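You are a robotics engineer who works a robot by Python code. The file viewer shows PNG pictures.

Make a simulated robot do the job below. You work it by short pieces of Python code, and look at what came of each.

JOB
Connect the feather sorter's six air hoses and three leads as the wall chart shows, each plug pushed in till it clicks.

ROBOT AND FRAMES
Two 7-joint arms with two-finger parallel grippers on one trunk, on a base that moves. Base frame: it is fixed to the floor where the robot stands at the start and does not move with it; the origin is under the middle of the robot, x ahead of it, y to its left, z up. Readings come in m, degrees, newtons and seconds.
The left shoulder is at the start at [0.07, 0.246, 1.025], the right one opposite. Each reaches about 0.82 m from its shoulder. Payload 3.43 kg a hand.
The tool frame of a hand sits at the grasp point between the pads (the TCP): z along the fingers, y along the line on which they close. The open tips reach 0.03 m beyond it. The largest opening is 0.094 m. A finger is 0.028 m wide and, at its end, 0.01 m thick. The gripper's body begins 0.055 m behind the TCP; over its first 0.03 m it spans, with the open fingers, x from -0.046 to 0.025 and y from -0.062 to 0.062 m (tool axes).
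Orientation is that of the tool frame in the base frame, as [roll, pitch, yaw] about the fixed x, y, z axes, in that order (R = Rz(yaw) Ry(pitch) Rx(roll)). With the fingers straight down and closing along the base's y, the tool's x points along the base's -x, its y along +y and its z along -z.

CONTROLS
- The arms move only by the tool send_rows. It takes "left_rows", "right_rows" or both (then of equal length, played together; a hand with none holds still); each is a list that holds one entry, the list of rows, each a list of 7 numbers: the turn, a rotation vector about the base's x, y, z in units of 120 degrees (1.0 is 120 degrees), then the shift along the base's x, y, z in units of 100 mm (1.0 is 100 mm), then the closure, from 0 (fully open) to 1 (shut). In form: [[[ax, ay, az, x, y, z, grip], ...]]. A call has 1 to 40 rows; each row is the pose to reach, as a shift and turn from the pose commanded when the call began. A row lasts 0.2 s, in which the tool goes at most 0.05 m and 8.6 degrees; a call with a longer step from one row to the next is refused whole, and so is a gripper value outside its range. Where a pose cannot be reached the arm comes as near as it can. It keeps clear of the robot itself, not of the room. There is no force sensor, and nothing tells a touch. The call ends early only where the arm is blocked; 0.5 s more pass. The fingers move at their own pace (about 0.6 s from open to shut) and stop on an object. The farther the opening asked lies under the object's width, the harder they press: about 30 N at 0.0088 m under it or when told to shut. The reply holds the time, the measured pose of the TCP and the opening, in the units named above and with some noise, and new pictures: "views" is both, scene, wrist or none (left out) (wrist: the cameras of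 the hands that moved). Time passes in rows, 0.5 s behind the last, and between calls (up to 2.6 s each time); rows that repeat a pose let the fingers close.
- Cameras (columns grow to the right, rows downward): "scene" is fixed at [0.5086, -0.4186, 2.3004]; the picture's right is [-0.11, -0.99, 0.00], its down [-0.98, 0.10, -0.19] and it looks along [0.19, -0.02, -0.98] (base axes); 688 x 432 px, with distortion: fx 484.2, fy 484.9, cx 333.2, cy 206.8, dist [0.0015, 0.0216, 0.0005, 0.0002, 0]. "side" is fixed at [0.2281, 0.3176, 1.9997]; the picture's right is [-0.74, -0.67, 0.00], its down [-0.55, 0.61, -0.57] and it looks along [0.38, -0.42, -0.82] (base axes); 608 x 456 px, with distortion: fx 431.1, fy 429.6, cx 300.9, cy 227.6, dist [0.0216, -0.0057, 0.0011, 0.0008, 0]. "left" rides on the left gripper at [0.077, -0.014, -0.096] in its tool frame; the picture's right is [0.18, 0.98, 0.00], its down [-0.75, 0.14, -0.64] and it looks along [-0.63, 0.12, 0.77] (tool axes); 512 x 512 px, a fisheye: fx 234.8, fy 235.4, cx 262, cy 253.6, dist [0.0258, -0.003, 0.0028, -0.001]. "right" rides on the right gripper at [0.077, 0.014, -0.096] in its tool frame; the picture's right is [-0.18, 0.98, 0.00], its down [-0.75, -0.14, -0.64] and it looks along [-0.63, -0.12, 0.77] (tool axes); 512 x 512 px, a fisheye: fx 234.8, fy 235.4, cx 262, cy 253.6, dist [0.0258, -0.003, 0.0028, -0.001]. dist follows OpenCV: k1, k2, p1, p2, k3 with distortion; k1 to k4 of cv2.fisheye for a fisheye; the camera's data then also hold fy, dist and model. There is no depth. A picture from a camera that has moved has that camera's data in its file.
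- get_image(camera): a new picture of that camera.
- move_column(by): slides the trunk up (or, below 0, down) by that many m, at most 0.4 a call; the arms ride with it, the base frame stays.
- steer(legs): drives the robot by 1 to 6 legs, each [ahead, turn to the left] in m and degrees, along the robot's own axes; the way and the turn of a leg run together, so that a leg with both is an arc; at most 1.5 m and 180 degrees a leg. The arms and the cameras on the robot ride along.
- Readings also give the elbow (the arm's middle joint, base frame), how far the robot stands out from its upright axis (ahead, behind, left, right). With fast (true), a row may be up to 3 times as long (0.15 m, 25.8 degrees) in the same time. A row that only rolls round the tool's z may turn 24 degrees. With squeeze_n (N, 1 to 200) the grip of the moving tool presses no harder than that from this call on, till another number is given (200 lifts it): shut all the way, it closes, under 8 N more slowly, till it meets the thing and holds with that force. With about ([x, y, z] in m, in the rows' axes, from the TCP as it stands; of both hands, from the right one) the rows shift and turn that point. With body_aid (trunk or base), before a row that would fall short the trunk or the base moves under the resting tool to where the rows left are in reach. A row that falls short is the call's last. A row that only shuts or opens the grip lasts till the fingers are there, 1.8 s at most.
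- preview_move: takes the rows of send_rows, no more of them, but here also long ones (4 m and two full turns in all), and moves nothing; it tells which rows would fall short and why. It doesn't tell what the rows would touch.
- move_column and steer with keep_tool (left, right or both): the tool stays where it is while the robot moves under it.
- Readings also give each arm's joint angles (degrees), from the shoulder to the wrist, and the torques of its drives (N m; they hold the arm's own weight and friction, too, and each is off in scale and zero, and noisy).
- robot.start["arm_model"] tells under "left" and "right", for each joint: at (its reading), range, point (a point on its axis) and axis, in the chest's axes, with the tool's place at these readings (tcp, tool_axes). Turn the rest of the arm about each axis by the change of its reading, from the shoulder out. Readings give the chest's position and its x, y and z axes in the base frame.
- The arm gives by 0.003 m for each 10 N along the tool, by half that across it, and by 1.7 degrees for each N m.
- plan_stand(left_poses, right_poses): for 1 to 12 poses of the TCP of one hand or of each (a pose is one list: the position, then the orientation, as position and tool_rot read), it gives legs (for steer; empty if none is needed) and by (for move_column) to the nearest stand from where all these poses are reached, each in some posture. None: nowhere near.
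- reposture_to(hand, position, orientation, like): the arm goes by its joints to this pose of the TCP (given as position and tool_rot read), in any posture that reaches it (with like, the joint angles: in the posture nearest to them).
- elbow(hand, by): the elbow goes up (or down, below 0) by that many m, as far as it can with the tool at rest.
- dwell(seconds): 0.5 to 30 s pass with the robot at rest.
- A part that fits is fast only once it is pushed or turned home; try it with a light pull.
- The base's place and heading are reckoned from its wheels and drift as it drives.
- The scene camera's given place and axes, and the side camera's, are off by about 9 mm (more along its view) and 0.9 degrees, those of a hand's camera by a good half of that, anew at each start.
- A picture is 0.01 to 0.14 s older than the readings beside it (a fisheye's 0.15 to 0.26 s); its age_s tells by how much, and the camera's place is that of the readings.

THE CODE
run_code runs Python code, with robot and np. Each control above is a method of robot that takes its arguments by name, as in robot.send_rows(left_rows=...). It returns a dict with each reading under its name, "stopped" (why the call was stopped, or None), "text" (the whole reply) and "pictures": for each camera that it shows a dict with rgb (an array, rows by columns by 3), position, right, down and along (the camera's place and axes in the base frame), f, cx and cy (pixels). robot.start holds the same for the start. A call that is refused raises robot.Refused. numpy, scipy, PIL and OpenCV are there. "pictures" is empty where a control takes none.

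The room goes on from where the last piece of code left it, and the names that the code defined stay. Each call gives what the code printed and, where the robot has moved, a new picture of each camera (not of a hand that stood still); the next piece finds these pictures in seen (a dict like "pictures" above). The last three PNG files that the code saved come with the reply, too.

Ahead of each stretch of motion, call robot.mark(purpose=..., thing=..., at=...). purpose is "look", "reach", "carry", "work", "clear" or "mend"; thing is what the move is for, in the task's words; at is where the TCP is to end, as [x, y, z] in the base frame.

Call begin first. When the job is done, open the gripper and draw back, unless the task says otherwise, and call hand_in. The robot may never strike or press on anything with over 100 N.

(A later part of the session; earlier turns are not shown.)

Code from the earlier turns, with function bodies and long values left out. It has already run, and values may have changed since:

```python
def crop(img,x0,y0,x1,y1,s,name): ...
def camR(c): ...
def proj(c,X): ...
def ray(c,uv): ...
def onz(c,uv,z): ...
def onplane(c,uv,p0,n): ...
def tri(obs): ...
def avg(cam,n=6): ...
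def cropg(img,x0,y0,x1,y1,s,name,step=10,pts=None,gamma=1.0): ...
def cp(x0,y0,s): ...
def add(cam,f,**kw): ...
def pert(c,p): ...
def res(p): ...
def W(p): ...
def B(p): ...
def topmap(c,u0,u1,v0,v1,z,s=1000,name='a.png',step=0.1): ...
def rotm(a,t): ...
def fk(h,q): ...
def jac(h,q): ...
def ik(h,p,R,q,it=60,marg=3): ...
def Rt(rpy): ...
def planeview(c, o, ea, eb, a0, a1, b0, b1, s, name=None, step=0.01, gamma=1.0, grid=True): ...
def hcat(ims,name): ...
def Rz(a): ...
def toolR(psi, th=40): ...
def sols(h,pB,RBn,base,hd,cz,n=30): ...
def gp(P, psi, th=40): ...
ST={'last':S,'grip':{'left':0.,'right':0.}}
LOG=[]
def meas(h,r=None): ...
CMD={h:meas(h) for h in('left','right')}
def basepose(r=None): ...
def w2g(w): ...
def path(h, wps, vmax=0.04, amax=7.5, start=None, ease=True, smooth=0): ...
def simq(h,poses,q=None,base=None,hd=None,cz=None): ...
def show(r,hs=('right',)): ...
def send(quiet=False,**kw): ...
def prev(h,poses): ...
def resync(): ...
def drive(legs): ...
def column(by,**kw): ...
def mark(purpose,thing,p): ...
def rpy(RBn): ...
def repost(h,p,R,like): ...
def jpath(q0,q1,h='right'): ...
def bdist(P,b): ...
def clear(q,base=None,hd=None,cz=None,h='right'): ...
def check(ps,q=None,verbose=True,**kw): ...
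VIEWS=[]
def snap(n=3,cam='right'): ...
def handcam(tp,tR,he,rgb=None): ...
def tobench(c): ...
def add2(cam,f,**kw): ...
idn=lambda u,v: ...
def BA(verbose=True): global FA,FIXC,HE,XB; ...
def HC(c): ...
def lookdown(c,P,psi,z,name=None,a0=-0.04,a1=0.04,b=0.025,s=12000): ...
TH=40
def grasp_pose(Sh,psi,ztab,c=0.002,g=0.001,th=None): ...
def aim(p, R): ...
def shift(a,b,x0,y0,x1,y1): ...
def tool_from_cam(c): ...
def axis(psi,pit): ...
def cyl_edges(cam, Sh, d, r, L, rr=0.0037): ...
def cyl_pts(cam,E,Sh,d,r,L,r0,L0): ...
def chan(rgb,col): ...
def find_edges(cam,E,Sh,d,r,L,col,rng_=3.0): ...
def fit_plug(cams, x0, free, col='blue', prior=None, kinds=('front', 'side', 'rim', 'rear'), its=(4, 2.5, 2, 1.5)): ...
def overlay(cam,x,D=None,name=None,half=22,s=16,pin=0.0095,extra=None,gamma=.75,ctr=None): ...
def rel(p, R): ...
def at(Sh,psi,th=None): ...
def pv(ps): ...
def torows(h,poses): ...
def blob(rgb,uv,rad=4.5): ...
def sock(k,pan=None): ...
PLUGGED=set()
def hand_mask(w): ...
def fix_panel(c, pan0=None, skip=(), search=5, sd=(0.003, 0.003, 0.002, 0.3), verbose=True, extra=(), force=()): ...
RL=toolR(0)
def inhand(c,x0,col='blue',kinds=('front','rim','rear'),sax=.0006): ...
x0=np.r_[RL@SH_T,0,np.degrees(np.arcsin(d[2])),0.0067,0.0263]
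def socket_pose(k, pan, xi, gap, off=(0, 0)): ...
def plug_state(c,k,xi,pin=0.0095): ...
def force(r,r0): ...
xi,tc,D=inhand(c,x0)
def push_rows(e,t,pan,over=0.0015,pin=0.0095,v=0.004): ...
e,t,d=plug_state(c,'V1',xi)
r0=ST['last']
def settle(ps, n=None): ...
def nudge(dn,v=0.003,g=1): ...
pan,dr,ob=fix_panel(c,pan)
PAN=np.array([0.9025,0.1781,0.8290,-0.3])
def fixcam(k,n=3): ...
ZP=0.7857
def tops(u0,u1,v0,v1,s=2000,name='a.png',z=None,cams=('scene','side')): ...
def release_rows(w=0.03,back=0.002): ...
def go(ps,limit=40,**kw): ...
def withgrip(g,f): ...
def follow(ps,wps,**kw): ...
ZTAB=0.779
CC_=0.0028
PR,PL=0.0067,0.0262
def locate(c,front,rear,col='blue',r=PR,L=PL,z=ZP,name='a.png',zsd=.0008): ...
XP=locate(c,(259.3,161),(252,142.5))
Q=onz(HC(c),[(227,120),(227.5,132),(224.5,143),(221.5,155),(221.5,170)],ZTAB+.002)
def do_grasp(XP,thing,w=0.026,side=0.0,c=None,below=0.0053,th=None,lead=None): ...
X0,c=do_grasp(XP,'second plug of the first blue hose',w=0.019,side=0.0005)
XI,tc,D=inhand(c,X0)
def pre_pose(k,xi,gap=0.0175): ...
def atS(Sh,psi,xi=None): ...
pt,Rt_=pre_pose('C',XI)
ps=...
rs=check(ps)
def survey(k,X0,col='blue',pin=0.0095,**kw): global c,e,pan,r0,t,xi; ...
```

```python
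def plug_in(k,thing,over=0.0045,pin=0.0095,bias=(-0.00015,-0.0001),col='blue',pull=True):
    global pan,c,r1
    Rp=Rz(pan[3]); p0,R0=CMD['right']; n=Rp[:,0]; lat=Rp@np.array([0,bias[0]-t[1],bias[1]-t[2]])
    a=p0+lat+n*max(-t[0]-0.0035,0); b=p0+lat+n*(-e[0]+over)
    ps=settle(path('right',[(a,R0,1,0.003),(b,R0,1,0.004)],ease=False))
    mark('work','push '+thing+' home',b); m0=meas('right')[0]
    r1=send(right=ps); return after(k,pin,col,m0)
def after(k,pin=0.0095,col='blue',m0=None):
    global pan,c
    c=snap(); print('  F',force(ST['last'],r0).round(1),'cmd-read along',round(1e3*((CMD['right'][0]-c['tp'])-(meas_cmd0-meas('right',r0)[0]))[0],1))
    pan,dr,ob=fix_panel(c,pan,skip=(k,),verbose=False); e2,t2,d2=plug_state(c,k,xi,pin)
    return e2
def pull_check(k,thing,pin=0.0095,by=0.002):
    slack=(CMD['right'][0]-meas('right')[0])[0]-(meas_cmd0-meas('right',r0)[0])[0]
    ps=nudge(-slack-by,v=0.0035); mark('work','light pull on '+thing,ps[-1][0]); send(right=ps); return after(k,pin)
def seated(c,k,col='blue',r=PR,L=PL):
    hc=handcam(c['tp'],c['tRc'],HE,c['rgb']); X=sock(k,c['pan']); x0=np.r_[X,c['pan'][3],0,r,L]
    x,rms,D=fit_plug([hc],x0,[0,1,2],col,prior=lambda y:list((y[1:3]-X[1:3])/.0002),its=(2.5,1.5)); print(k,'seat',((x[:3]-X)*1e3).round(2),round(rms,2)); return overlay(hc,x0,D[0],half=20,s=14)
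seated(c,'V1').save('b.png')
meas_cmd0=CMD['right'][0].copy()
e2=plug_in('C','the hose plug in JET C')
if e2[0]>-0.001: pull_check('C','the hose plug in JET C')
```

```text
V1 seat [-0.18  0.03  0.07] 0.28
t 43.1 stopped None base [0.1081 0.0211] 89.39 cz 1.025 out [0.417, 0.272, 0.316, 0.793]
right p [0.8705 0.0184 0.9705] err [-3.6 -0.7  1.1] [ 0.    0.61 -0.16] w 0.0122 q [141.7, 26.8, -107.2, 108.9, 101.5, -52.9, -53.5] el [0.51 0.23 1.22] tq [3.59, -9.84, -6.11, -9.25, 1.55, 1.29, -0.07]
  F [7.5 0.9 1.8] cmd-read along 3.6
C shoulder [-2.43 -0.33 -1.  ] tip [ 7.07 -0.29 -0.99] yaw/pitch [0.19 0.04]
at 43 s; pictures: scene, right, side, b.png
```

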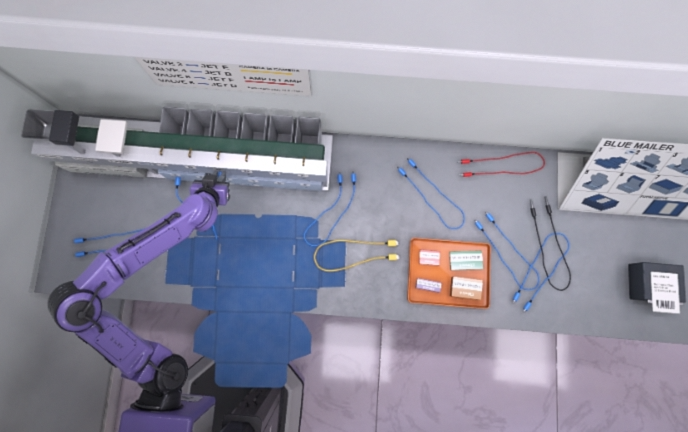

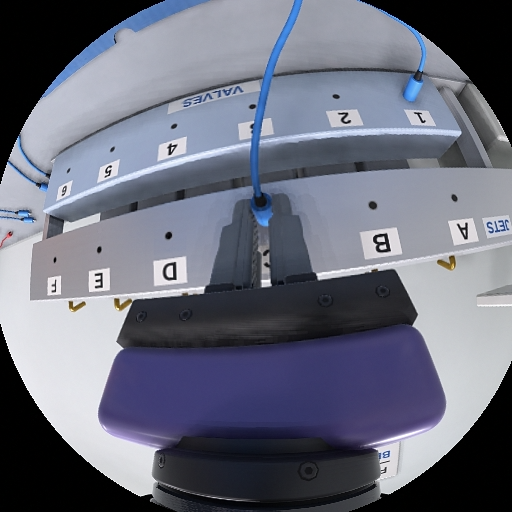

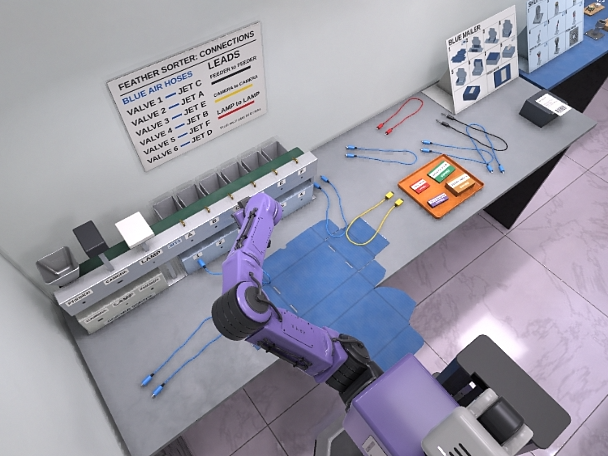

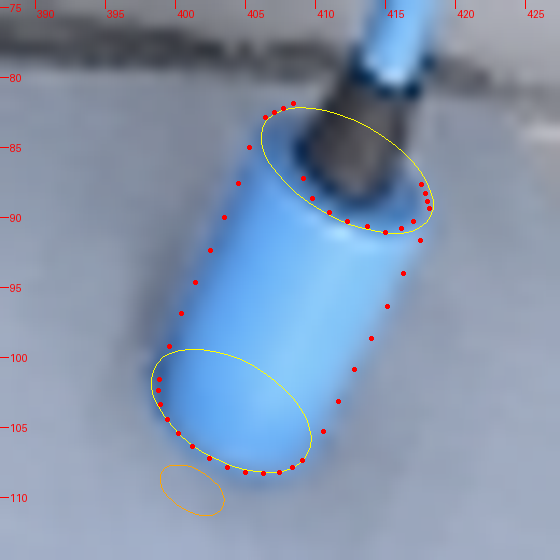

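```python
print(r1['text'][:200])
ST['last']=robot.dwell(seconds=0.5); show(ST['last']); e2=after('C')
```

```text
t: 43.1
left_position: [0.0162, 0.382, 0.8246]
left_tool_rot: [-167.9, -15.1, -44.7]
left_grip_width: 0.0939
left_joint angles: [163.2, 4.0, 4.8, 138.2, 40.7, -30.0, 39.2]
left_joint torques: [8.27, 0
t 43.6 stopped None base [0.1081 0.0211] 89.39 cz 1.025 out [0.417, 0.272, 0.317, 0.793]
right p [0.8705 0.0184 0.9705] err [-3.6 -0.7  1.1] [ 0.    0.61 -0.16] w 0.0122 q [141.7, 26.8, -107.2, 108.8, 101.6, -52.9, -53.5] el [0.51 0.23 1.22] tq [2.95, -10.45, -6.43, -9.23, 1.46, 1.21, -0.07]
  F [5.7 1.2 3.4] cmd-read along 3.6
C shoulder [ 0.13 -0.33 -0.93] tip [ 9.63 -0.3  -0.89] yaw/pitch [0.18 0.24]
at 44 s; pictures: scene, side
```

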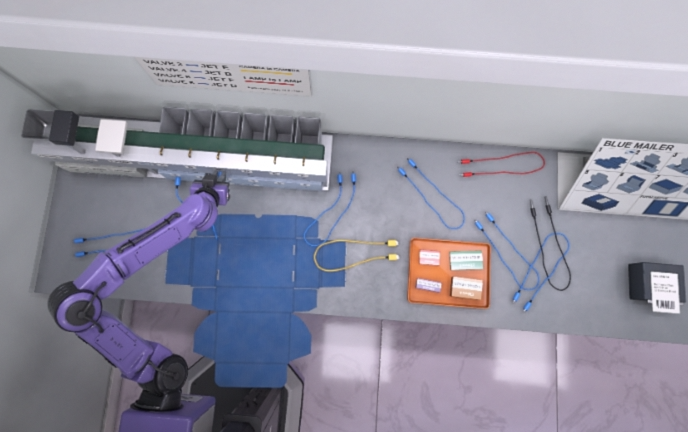

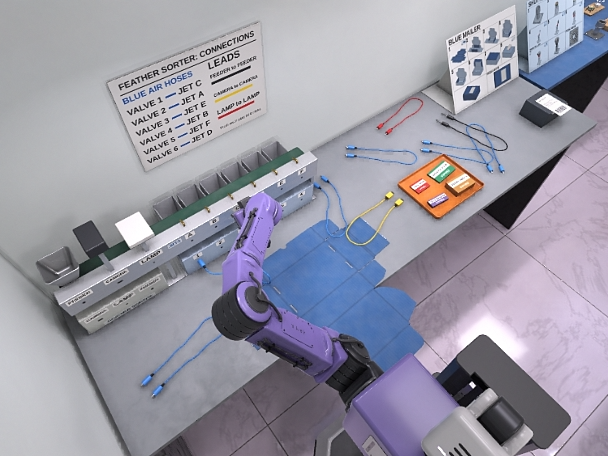

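```python
e2=pull_check('C','the hose plug in JET C')
xi2,tc,D=inhand(c,xi); plug_state(c,'C',xi2)
tops(0.52,0.95,-0.05,0.56,s=1500)
```

```text
t 44.3 stopped None base [0.1081 0.0211] 89.39 cz 1.0249 out [0.417, 0.272, 0.315, 0.793]
right p [0.8702 0.0184 0.97  ] err [ 1.7 -0.8  0.6] [-0.   -0.29 -0.06] w 0.0122 q [141.9, 26.3, -107.1, 109.8, 102.8, -52.2, -55.3] el [0.51 0.23 1.23] tq [3.56, -8.54, -4.99, -4.17, 0.05, 0.08, -0.06]
  F [-7.8  2.8  0.1] cmd-read along -1.7
C shoulder [ 0.15 -0.32 -1.  ] tip [ 9.65 -0.28 -0.88] yaw/pitch [0.25 0.75]
in hand [ 31.49  -0.02 -25.62] yaw -0.07 pitch 3.37 rms 0.12
C shoulder [ 0.12 -0.16 -0.48] tip [ 9.61 -0.16  0.05] yaw/pitch [0.05 3.15]
at 44 s; pictures: scene, side, a.png
```

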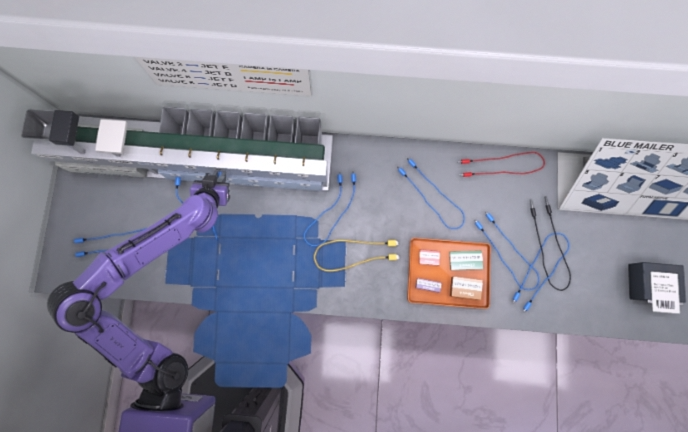

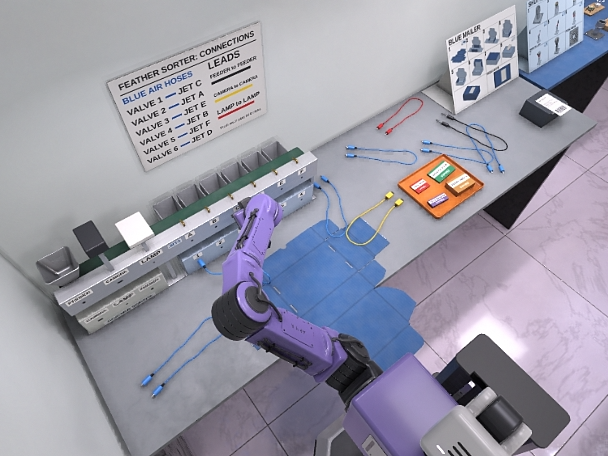

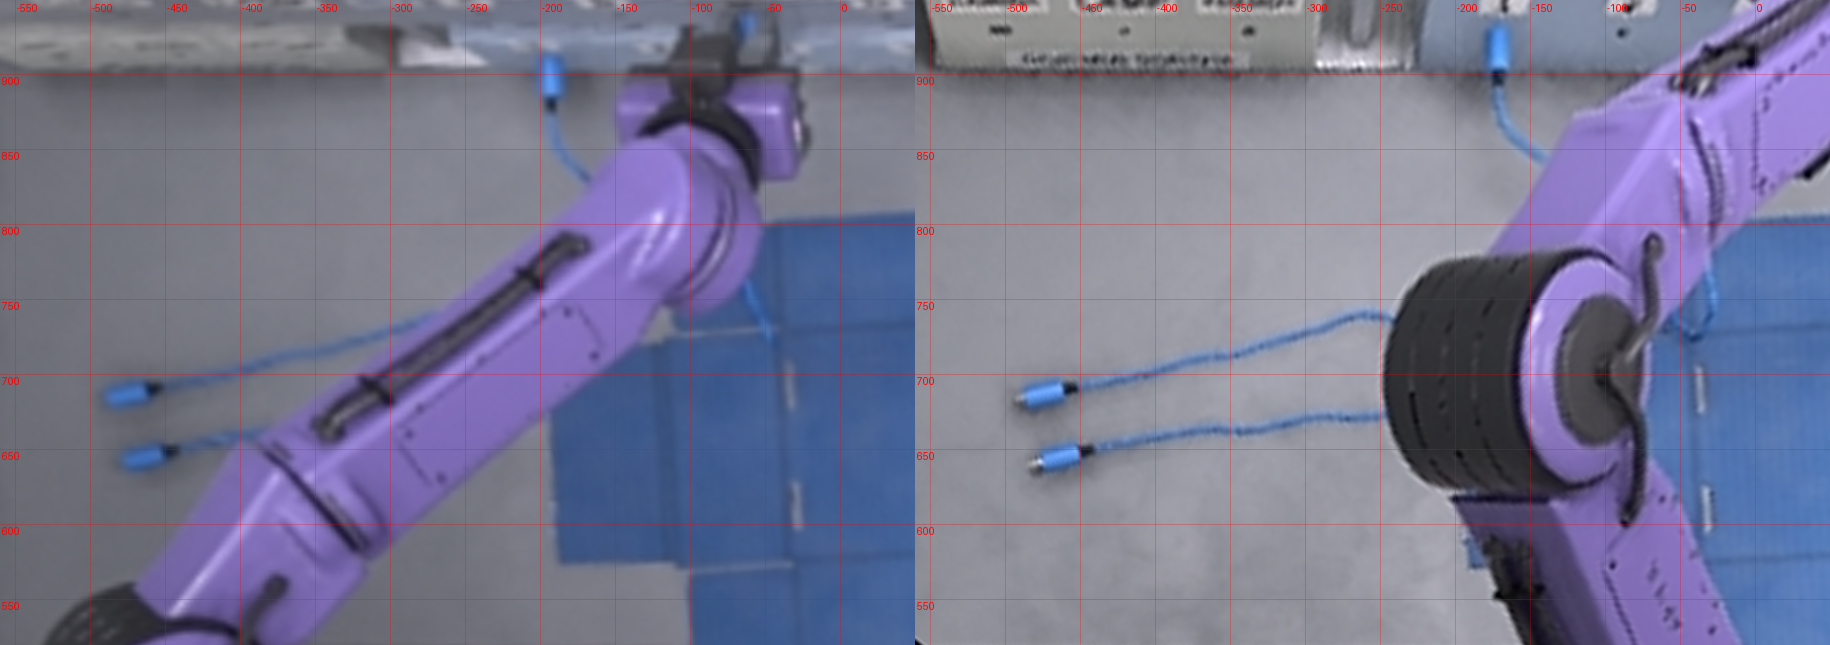

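```python
PLUGGED.add('C'); PAN=np.array([0.9022,0.1782,0.8293,-0.27])
def leave_to(Sh,psi,vias,thing_from,thing_to,w=0.03,hover=0.05,amax=8,run=True,th=None,up=(-0.04,0,0.04)):
    G=w2g(w); pg,Rg=grasp_pose(Sh,psi,ZTAB,c=CC_,th=th)
    ps=release_rows(); p1,R1=ps[-1][:2]
    wps=[(p1+up,R1,G,0.022)]+[(np.array(P,float),toolR(a,TH),G) for P,a in vias]+[(pg+[0,0,hover],Rg,G)]
    ps=settle(follow(ps,wps,smooth=1.2,amax=amax)); rs=check(ps)
    if prev('right',ps[:40]) and run:
        mark('clear',thing_from,p1+up); go(ps[:3],quiet=True)
        mark('reach',thing_to,pg); go(ps[3:]); cc=snap()
        cropg(cc['rgb'],60,0,460,280,4,'b.png',20); return cc
c=leave_to([0.684,0.488],102,[([0.76,0.2,0.99],45)],'hose plug in JET C','plug of the second blue hose')
```

```text
sim ok True end q [ 134.   13.  -59.  103.  110.  -77. -101.] el [0.45 0.3  1.21] clear 0.052 ('hand', 'sorter')
preview 22 every row is in reach
t 49.5 stopped None base [0.1081 0.0211] 89.39 cz 1.0248 out [0.478, 0.272, 0.315, 0.656]
right p [0.6904 0.4553 0.8629] err [-0.4 -0.6  0.9] [-0.14  0.2  -0.21] w 0.0304 q [134.0, 13.1, -58.7, 102.0, 110.0, -76.7, -100.7] el [0.45 0.29 1.21] tq [11.72, -6.21, -4.18, -5.45, 0.57, 0.05, 0.01]
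at 49 s; pictures: scene, right, side, b.png
```

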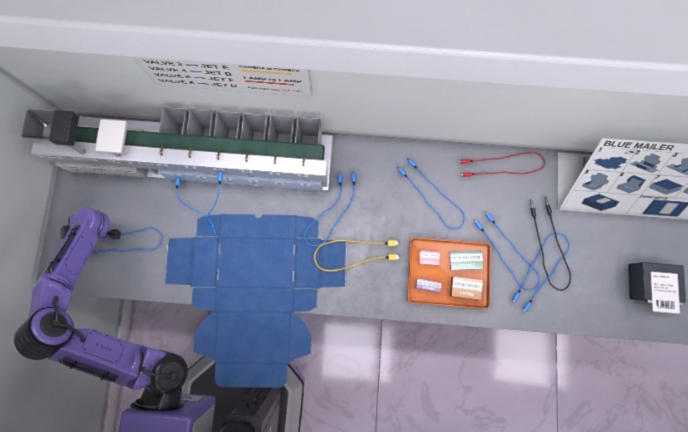

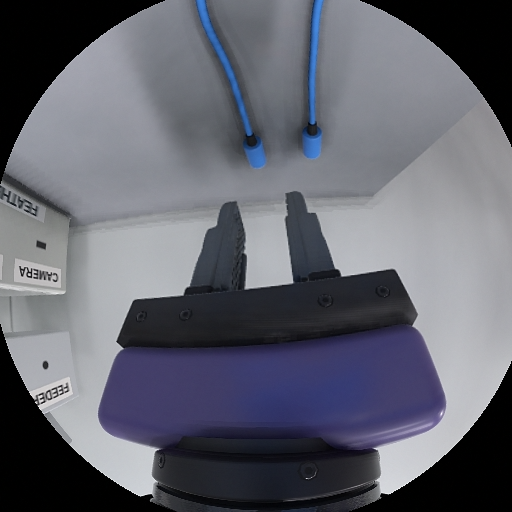

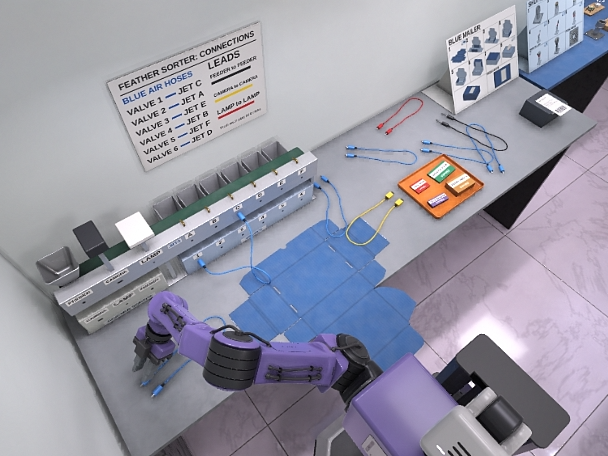

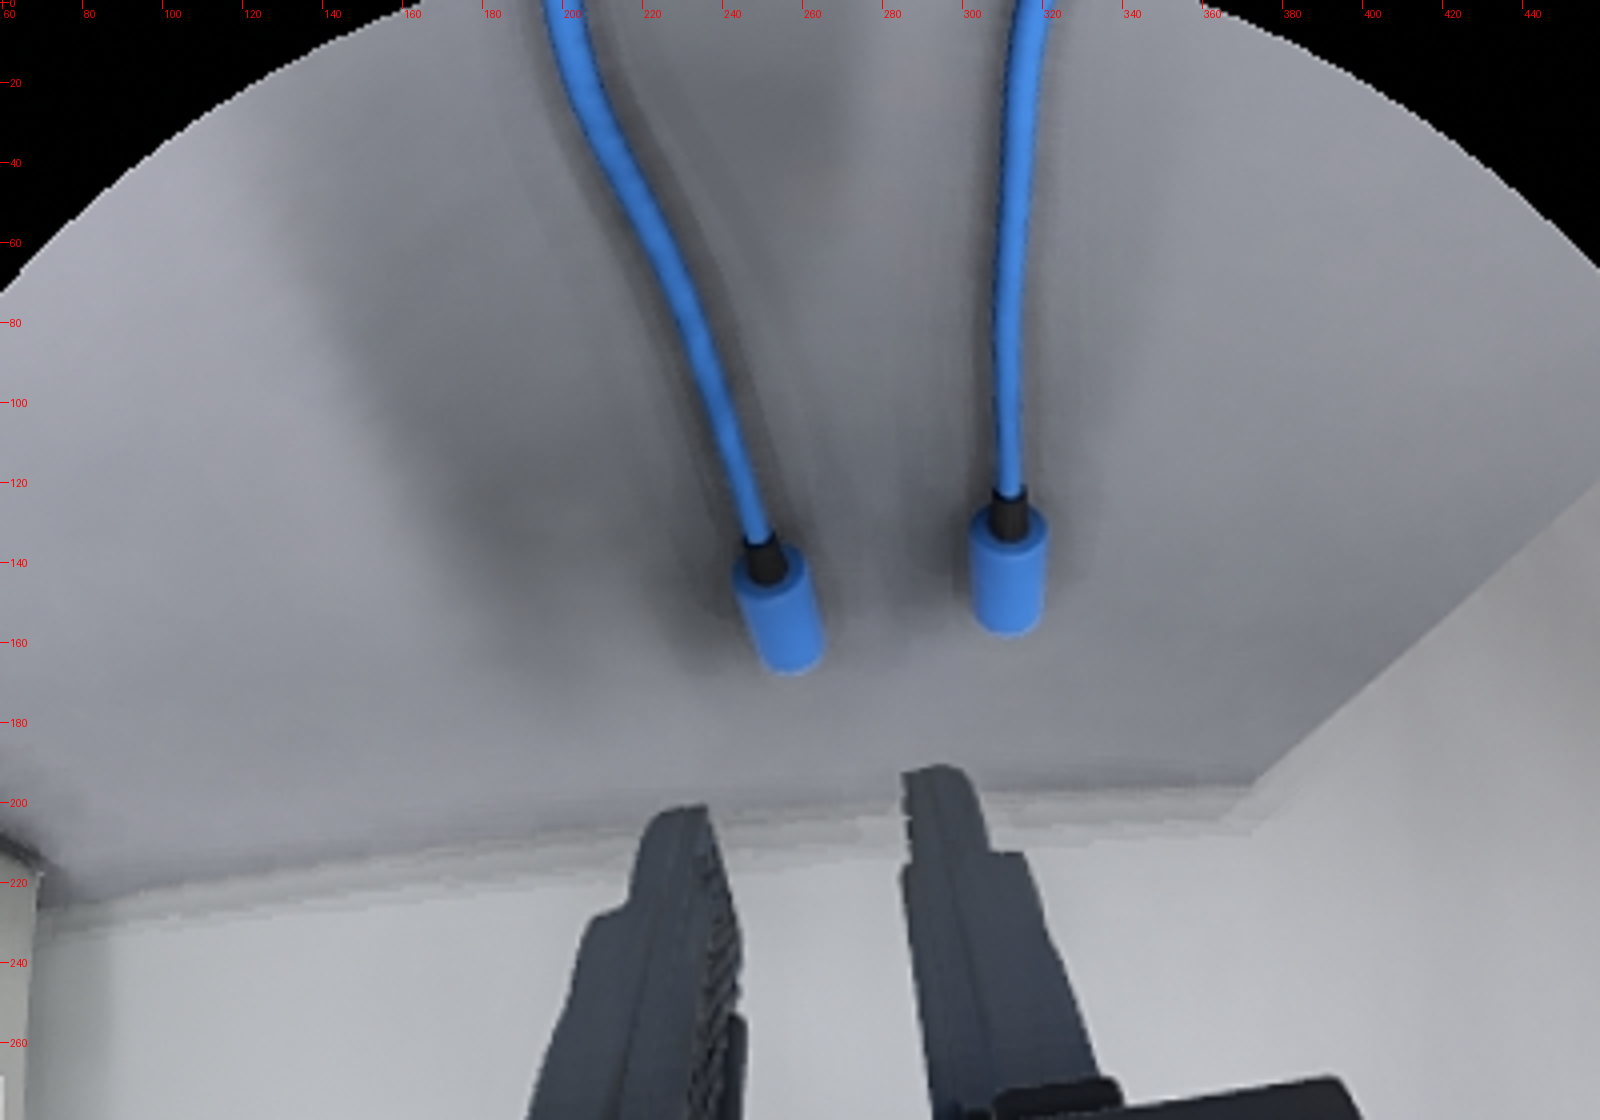

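```python
XP=locate(c,(257.5,161),(251.5,142),name='c.png')
X0,c=do_grasp(XP,'plug of the second blue hose')
XI,tc,D=inhand(c,X0); overlay(tc,XI,D[0],'b.png',half=30,s=10)
def carry_to(k,vias,thing,gap=0.0175,run=True,lift=0.04,app=(-0.035,0.0,0.003),amax=8):
    pt,Rt_=pre_pose(k,XI,gap)
    wps=([(CMD['right'][0]+[0,0,lift],None,1,0.025)] if lift else [])+[(*atS(P,a),1) for P,a in vias]+[(pt+app,Rt_,1),(pt,Rt_,1,0.018)]
    ps=settle(path('right',wps,smooth=1.2,amax=amax)); rs=check(ps); print('q6',[round(x_[0][5]) for x_ in rs[::2]])
    if prev('right',ps[:40]) and run:
        mark('carry',thing,pt); go(ps); return True
if 0.0115<ST['last']['right_grip_width']<0.0135 and carry_to('V2',[([0.75,0.34,0.89],65),([0.82,0.15,0.885],8)],'blue air hose plug to VALVE 2',app=(-0.035,0.003,0.008)): survey('V2',X0)
```

```text
plug [  0.6842   0.4919   0.7857 102.0508   0.9329   0.0067   0.0262] rms 0.16 | free size [102.2949   2.813    0.0068   0.0251]
sim ok True end q [ 128.   17.  -54.  100.  114.  -74. -108.] el [0.47 0.31 1.18] clear 0.036 ('hand', 'bench')
t 51.4 stopped None base [0.1081 0.0211] 89.39 cz 1.0244 out [0.48, 0.272, 0.316, 0.657]
right p [0.6923 0.4589 0.812 ] err [ 0.9 -1.4  0.5] [-0.21  0.03  0.1 ] w 0.0123 q [127.9, 16.9, -54.4, 100.1, 114.5, -74.2, -107.2] el [0.47 0.31 1.18] tq [11.42, -4.48, -4.19, -4.95, 0.46, 0.28, -0.03]
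expected in hand [ 33.9   1.  -26.2]
in hand [ 32.29  -0.72 -26.13] yaw -0.92 pitch 1.04 rms 0.24
sim ok True end q [133.  26. -86. 117. 122. -39. -72.] el [0.51 0.27 1.19] clear 0.048 ('hand', 'bench')
q6 [-75, -75, -71, -68, -62, -56, -49, -43, -40, -39, -39]
preview 21 every row is in reach
t 55.6 stopped None base [0.1081 0.0211] 89.39 cz 1.0246 out [0.417, 0.272, 0.315, 0.773]
right p [0.8533 0.0976 0.8555] err [ 0.8 -1.  -0.5] [-0.33 -0.05 -0.31] w 0.0123 q [133.2, 26.2, -85.5, 117.0, 122.2, -38.8, -72.0] el [0.51 0.27 1.19] tq [5.44, -7.37, -6.58, -4.62, 0.38, 0.18, -0.04]
pan [ 0.9052  0.1781  0.8301 -0.4208] dr [ 0.14 -0.01] {'V3': (-0.0, 0.0), 'V4': (-0.1, -0.0), 'V5': (0.1, -0.0), 'E': (0.0, 0.0), 'V6': (-0.0, -0.0), 'F': (-0.0, -0.0), 'uLAMP': (0.0, 0.0)}
in hand [ 33.02  -0.91 -26.36] yaw -1.28 pitch 1.38 rms 0.28
V2 shoulder [-18.73  -1.37  -1.49] tip [-9.23 -1.46 -1.43] yaw/pitch [-0.52  0.39]
at 56 s; pictures: scene, right, side, c.png, b.png, a.png
```

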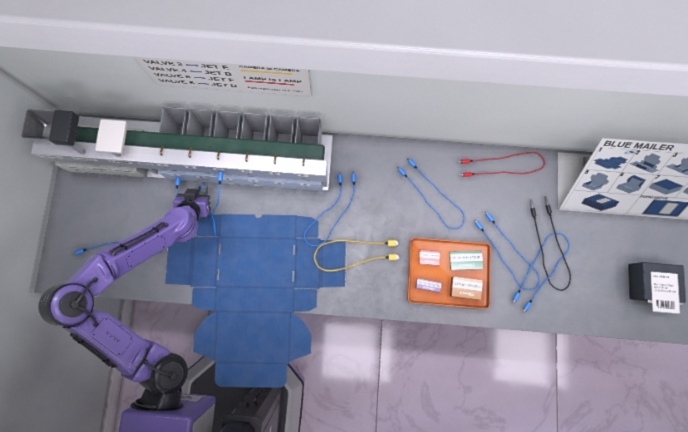

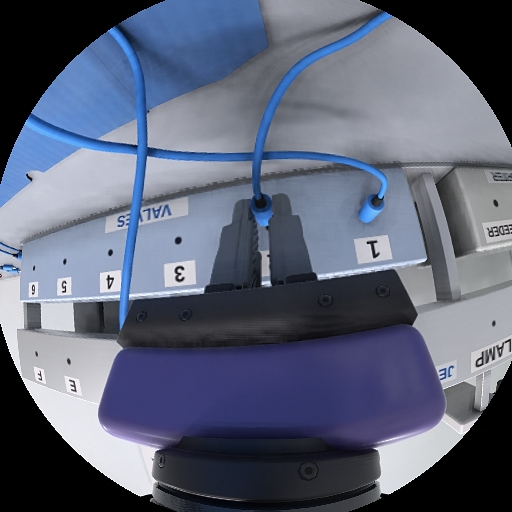

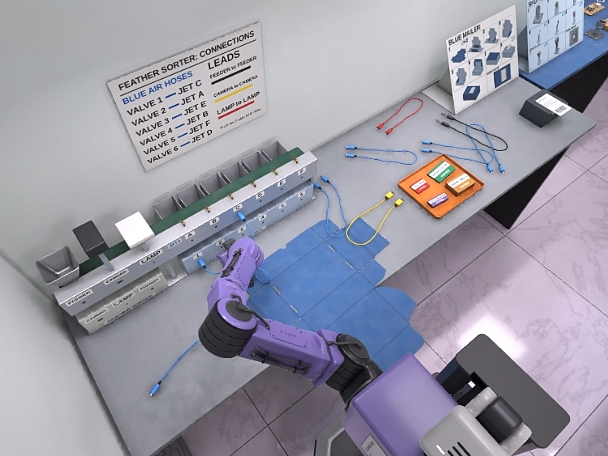

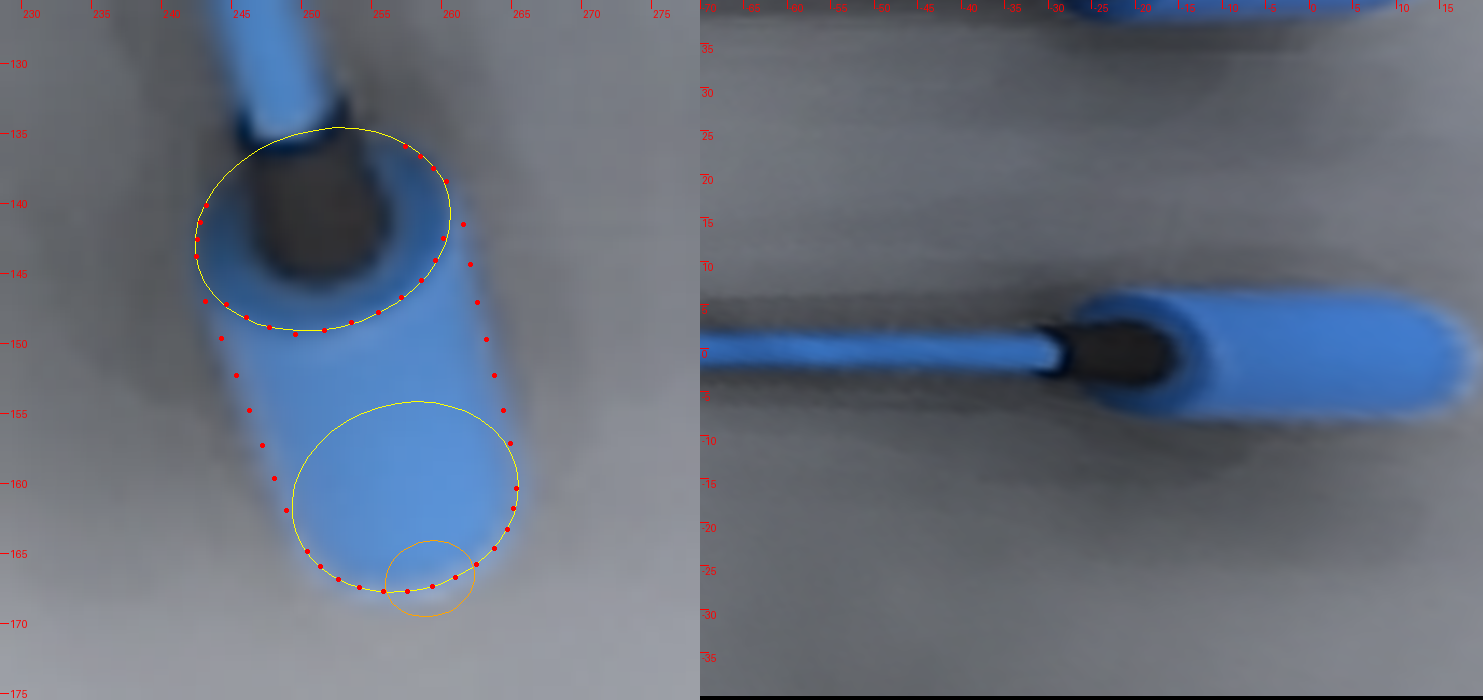

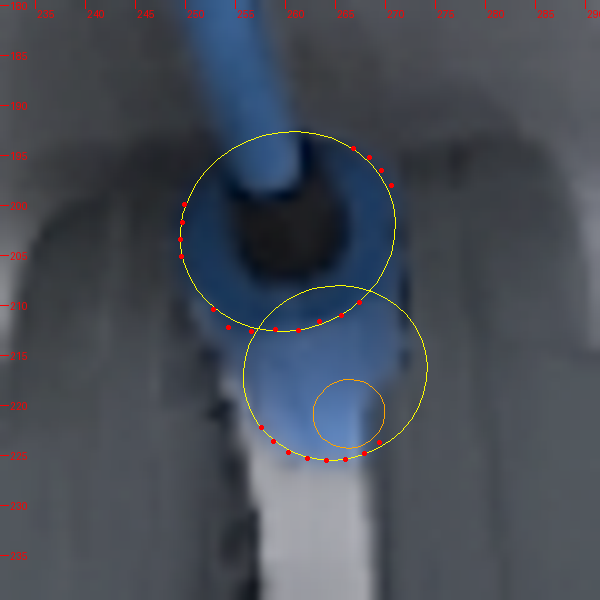

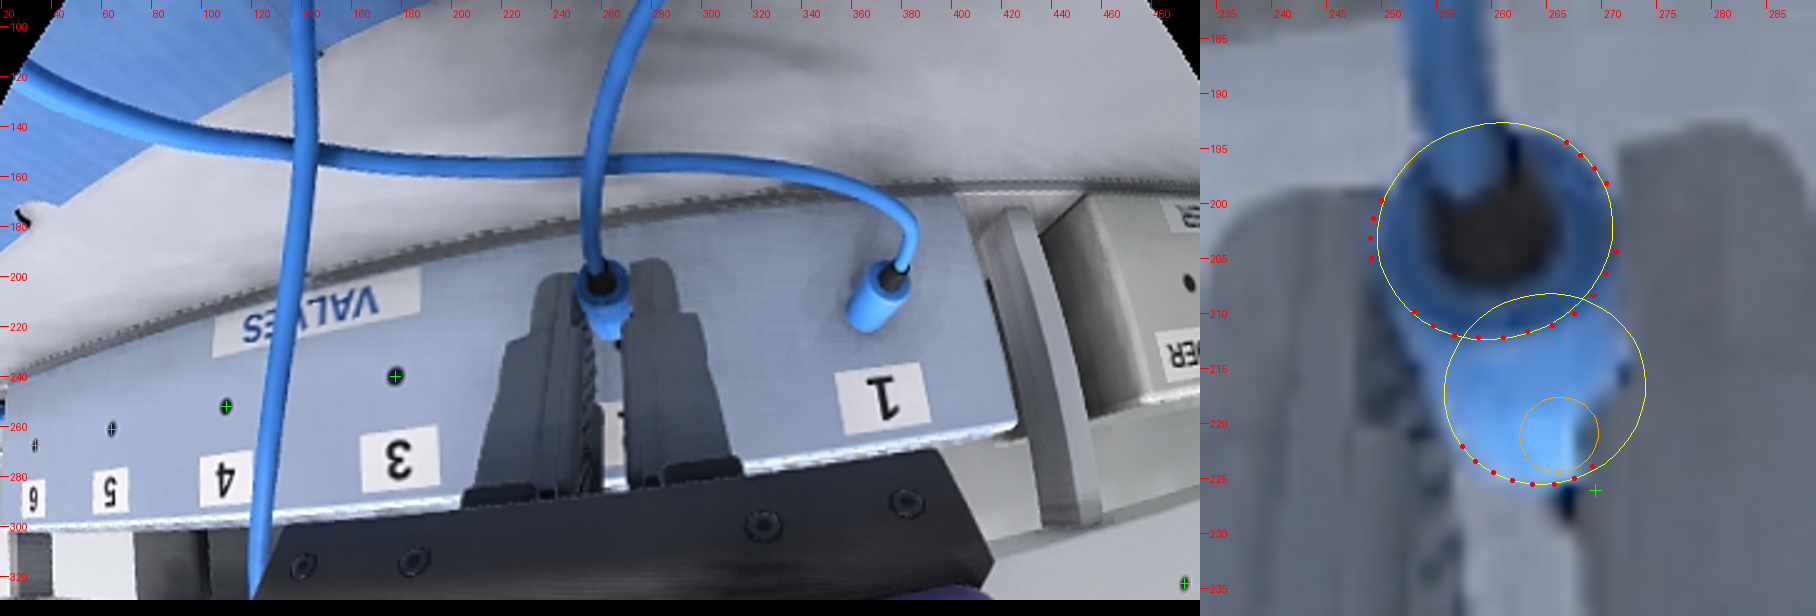

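```python
def rest():
    ST['last']=robot.dwell(seconds=0.5); LOG.append(ST['last'])
def inhand(c,x0,col='blue',kinds=('front','rim','rear'),sax=.0008,syaw=1.5):
    tc=handcam(np.zeros(3),RL,HE,c['rgb'])
    x,rms,D=fit_plug([tc],x0,[0,1,2,3,4],col,kinds=kinds,prior=lambda y:[y[3]/syaw,(y[0]-x0[0])/sax],its=(2.5,2,1.5))
    print('in hand',(x[:3]*1e3).round(2),'yaw',x[3].round(2),'pitch',x[4].round(2),'rms',round(rms,2)); return x,tc,D
rest(); show(ST['last']); X0[0]=0.033; survey('V2',X0)
for v in VIEWS[6:9]+VIEWS[13:16]:
    if v['w']<0.014: inhand(v,x0)
```

```text
t 56.1 stopped None base [0.1081 0.0211] 89.39 cz 1.0245 out [0.417, 0.272, 0.315, 0.774]
right p [0.8533 0.0974 0.8555] err [ 0.8 -1.2 -0.5] [-0.33 -0.05 -0.31] w 0.0123 q [133.3, 26.2, -85.5, 117.0, 122.3, -38.8, -72.0] el [0.51 0.27 1.19] tq [5.66, -7.78, -6.24, -4.23, 0.37, 0.28, -0.05]
pan [ 0.9036  0.1781  0.83   -0.4331] dr [ 0.13 -0.05] {'V3': (-0.0, -0.0), 'V4': (-0.1, 0.0), 'V5': (0.1, 0.0), 'E': (0.0, 0.0), 'V6': (0.0, -0.1), 'F': (-0.1, 0.0), 'uLAMP': (0.0, -0.0)}
in hand [ 32.1   -0.86 -26.08] yaw -1.47 pitch 1.22 rms 0.25
V2 shoulder [-17.94  -1.55  -1.13] tip [-8.45 -1.67 -1.09] yaw/pitch [-0.69  0.28]
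in hand [ 31.18  -0.02 -26.93] yaw -0.35 pitch -1.74 rms 0.15
in hand [ 32.11   0.23 -27.18] yaw 0.78 pitch -0.14 rms 0.14
in hand [ 32.31   0.08 -27.32] yaw 0.43 pitch -0.53 rms 0.13
in hand [ 31.98  -0.18 -26.41] yaw -0.32 pitch 0.04 rms 0.14
in hand [ 31.24  -0.09 -26.03] yaw 0.28 pitch 0.89 rms 0.18
at 56 s; pictures: scene, side, a.png
```

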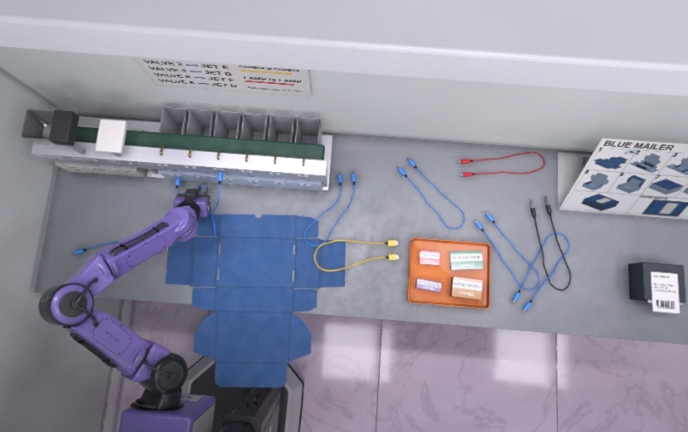

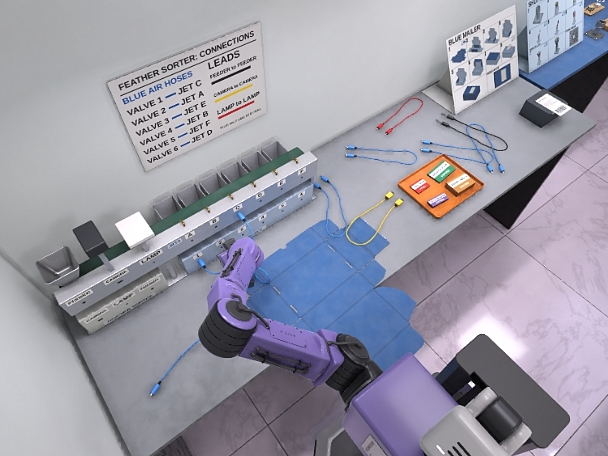

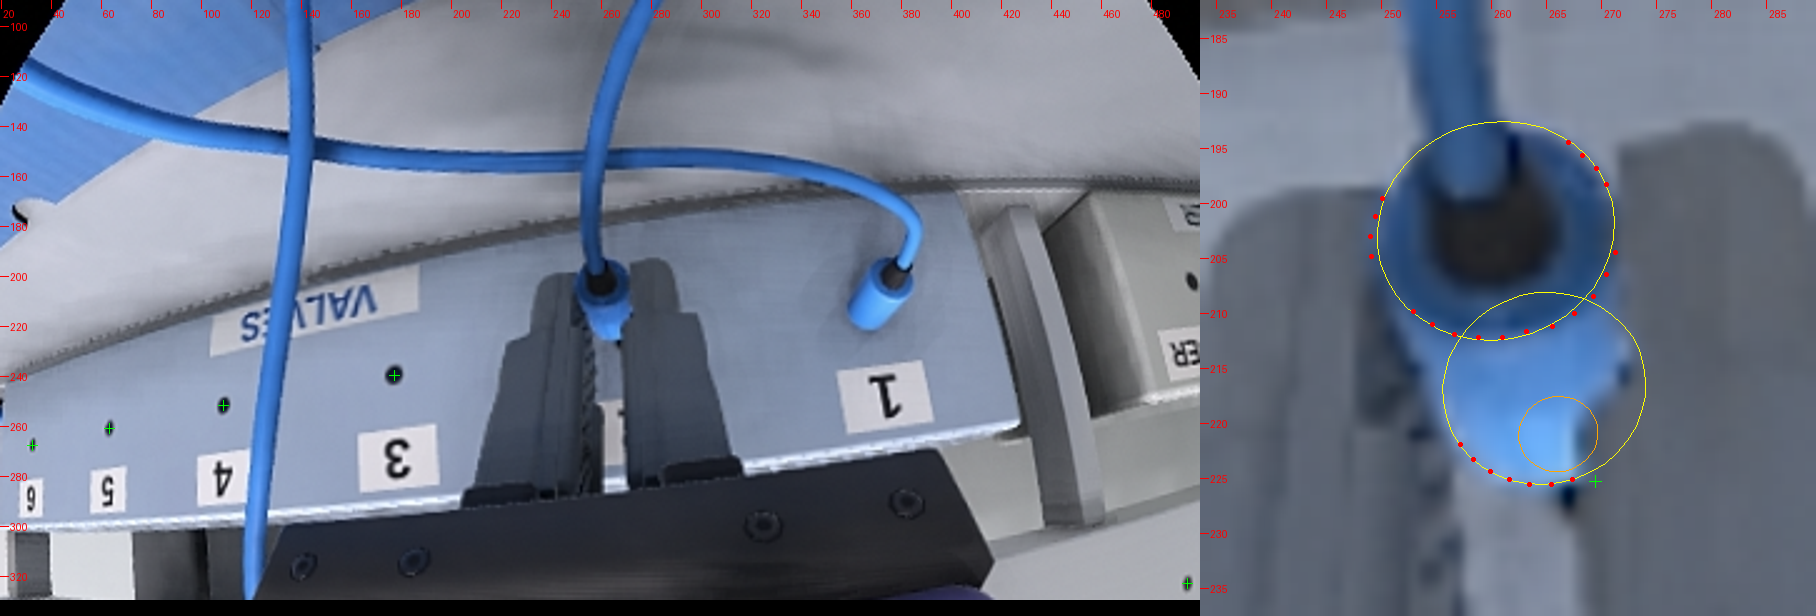

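```python
def close_in(k,thing,to=0.003,bias=(-0.00015,-0.0001),**kw):
    Rp=Rz(pan[3]); p0,R0=CMD['right']; n=Rp[:,0]; lat=Rp@np.array([0,bias[0]-t[1],bias[1]-t[2]]); adv=max(-t[0]-to,0)
    ps=[(p0+lat+n*adv*.5,R0,1),(p0+lat+n*adv,R0,1)]
    mark('carry',thing,ps[-1][0]); send(right=ps,quiet=True); rest(); show(ST['last']); survey(k,X0,**kw)
def plug_in(k,thing,over=0.005,pin=0.0095,bias=(-0.00015,-0.0001),col='blue'):
    global pan,c,r1,meas_cmd0
    Rp=Rz(pan[3]); p0,R0=CMD['right']; meas_cmd0=p0.copy(); n=Rp[:,0]; lat=Rp@np.array([0,bias[0]-t[1],bias[1]-t[2]])
    a=p0+lat+n*max(-t[0]-0.002,0); b=p0+lat+n*(-e[0]+over)
    ps=path('right',[(a,R0,1,0.003),(b,R0,1,0.004)],ease=False)
    mark('work','push '+thing+' home',b)
    r1=send(right=ps)
    if r1['stopped']: return after(k,pin,col)
    rest(); return after(k,pin,col)
def finish(k,thing,pin=0.0095,**kw):
    e2=plug_in(k,thing,pin=pin,**kw)
    if e2[0]>-0.0012:
        e3=pull_check(k,thing,pin); print('HELD' if e3[0]>e2[0]-0.0008 else 'CAME OUT?')
close_in('V2','blue air hose plug to VALVE 2')
if np.hypot(t[1],t[2])<0.001: finish('V2','the hose plug in VALVE 2')
```

```text
t 57.7 stopped None base [0.1081 0.0211] 89.39 cz 1.027 out [0.417, 0.272, 0.315, 0.779]
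right p [0.8582 0.1011 0.8555] err [ 0.3  1.  -1.5] [-0.17 -0.05 -0.29] w 0.0123 q [132.3, 26.7, -85.2, 115.6, 121.5, -39.0, -70.1] el [0.51 0.27 1.19] tq [5.74, -7.95, -6.48, -4.31, 0.37, 0.27, -0.02]
pan [ 0.9026  0.1791  0.8284 -0.4139] dr [-0.03  0.02] {'V3': (0.0, 0.0), 'V4': (-0.1, -0.1), 'V5': (0.1, 0.0), 'E': (-0.0, -0.0), 'V6': (-0.0, 0.0), 'F': (0.0, 0.0)}
in hand [ 32.06  -0.94 -26.15] yaw -1.58 pitch 0.89 rms 0.26
V2 shoulder [-12.23   1.02   0.39] tip [-2.73  0.89  0.37] yaw/pitch [-0.8  -0.12]
t 59.2 stopped None base [0.1081 0.0211] 89.39 cz 1.0254 out [0.417, 0.272, 0.316, 0.793]
right p [0.8722 0.0995 0.8578] err [-3.   0.6  1.3] [-0.34  0.65 -0.21] w 0.012 q [132.7, 29.0, -85.7, 111.9, 117.4, -38.6, -66.7] el [0.52 0.26 1.19] tq [5.07, -9.45, -8.52, -8.94, 1.36, 1.09, -0.01]
  F [11.5 -0.6  2.4] cmd-read along 3.3
V2 shoulder [ 1.46 -1.17 -0.16] tip [10.95 -1.31 -0.28] yaw/pitch [-0.85 -0.74]
t 60.3 stopped None base [0.1081 0.0211] 89.39 cz 1.0255 out [0.417, 0.272, 0.315, 0.793]
right p [0.872  0.0996 0.8574] err [2.1 0.6 0.9] [-0.17 -0.05 -0.29] w 0.012 q [132.5, 28.6, -85.6, 112.6, 119.3, -38.6, -68.4] el [0.52 0.26 1.19] tq [5.08, -8.68, -6.82, -4.19, 0.47, 0.49, -0.07]
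  F [-1.6 -0.1  2.1] cmd-read along -1.8
V2 shoulder [ 1.28 -1.07 -0.18] tip [10.77 -1.2  -0.24] yaw/pitch [-0.8  -0.39]
HELD
at 60 s; pictures: scene, right, side, a.png
```

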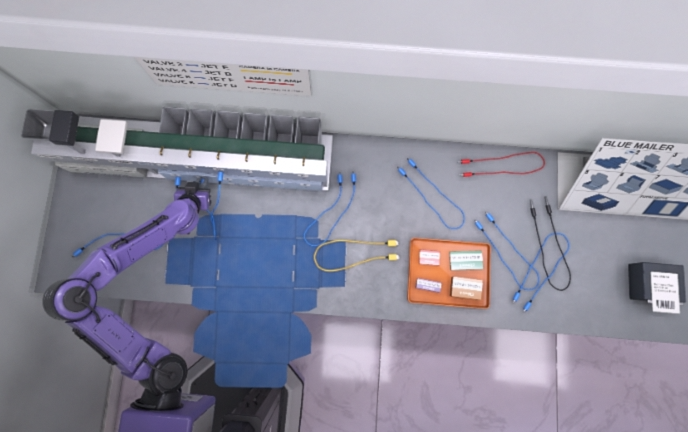

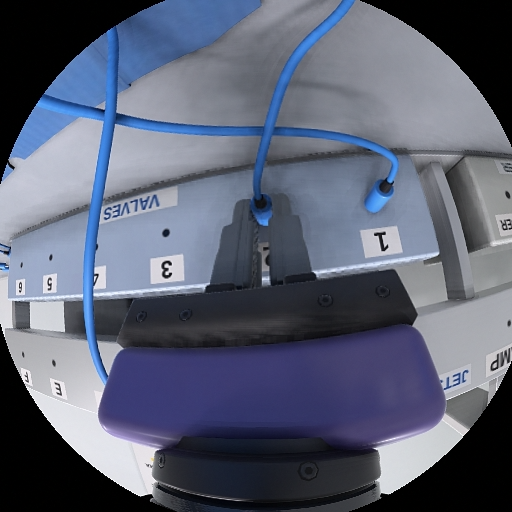

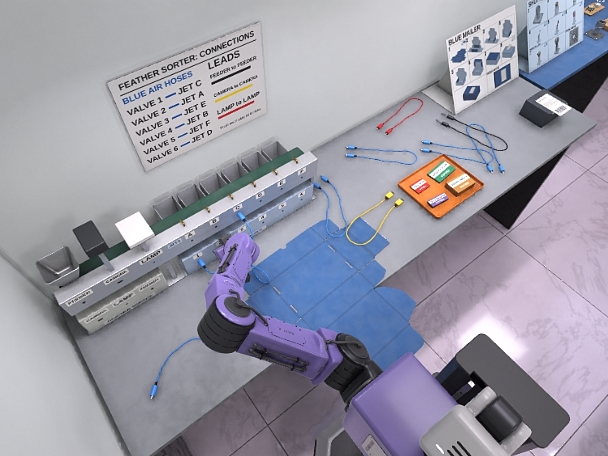

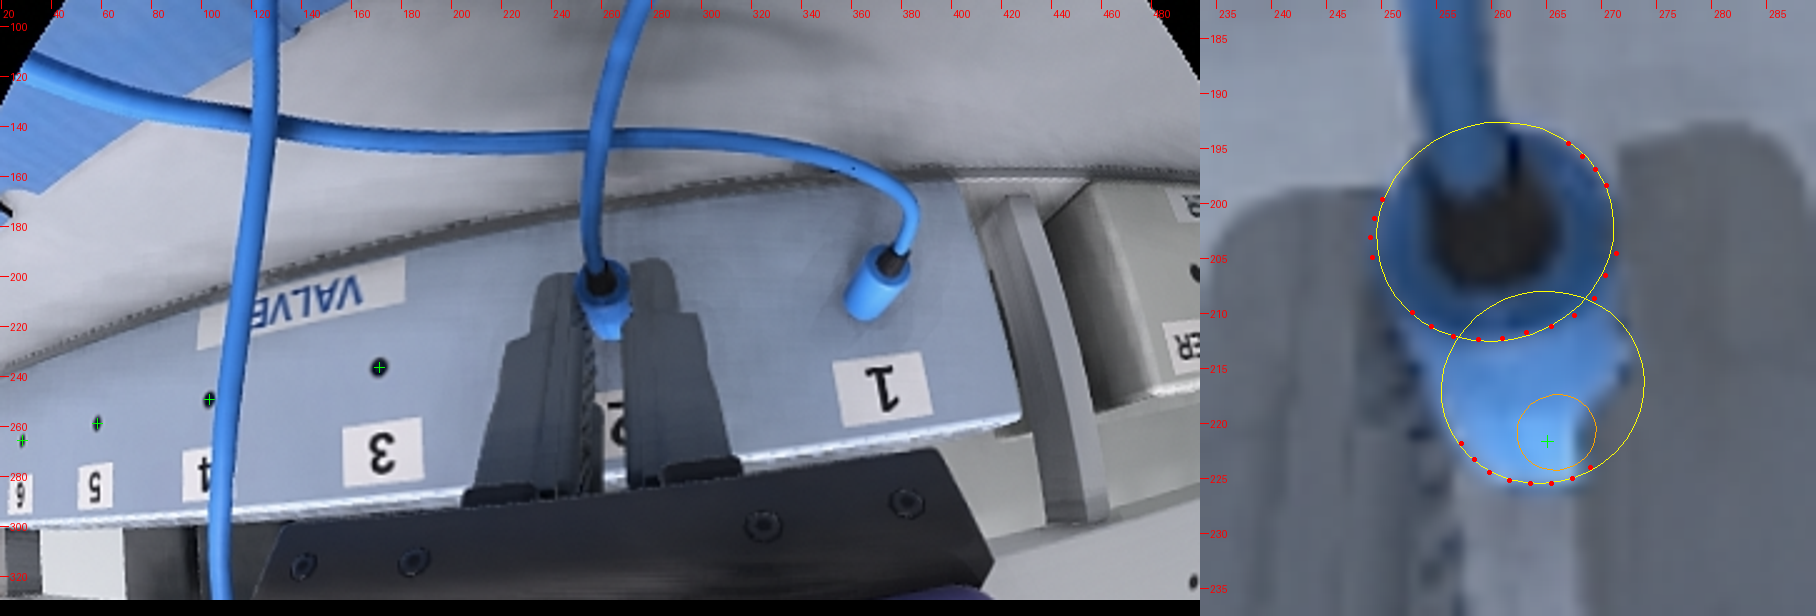

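```python
PLUGGED.add('V2')
tops(0.5,0.95,0.1,0.56,s=2000)
```

```text
at 60 s; pictures: a.png
```

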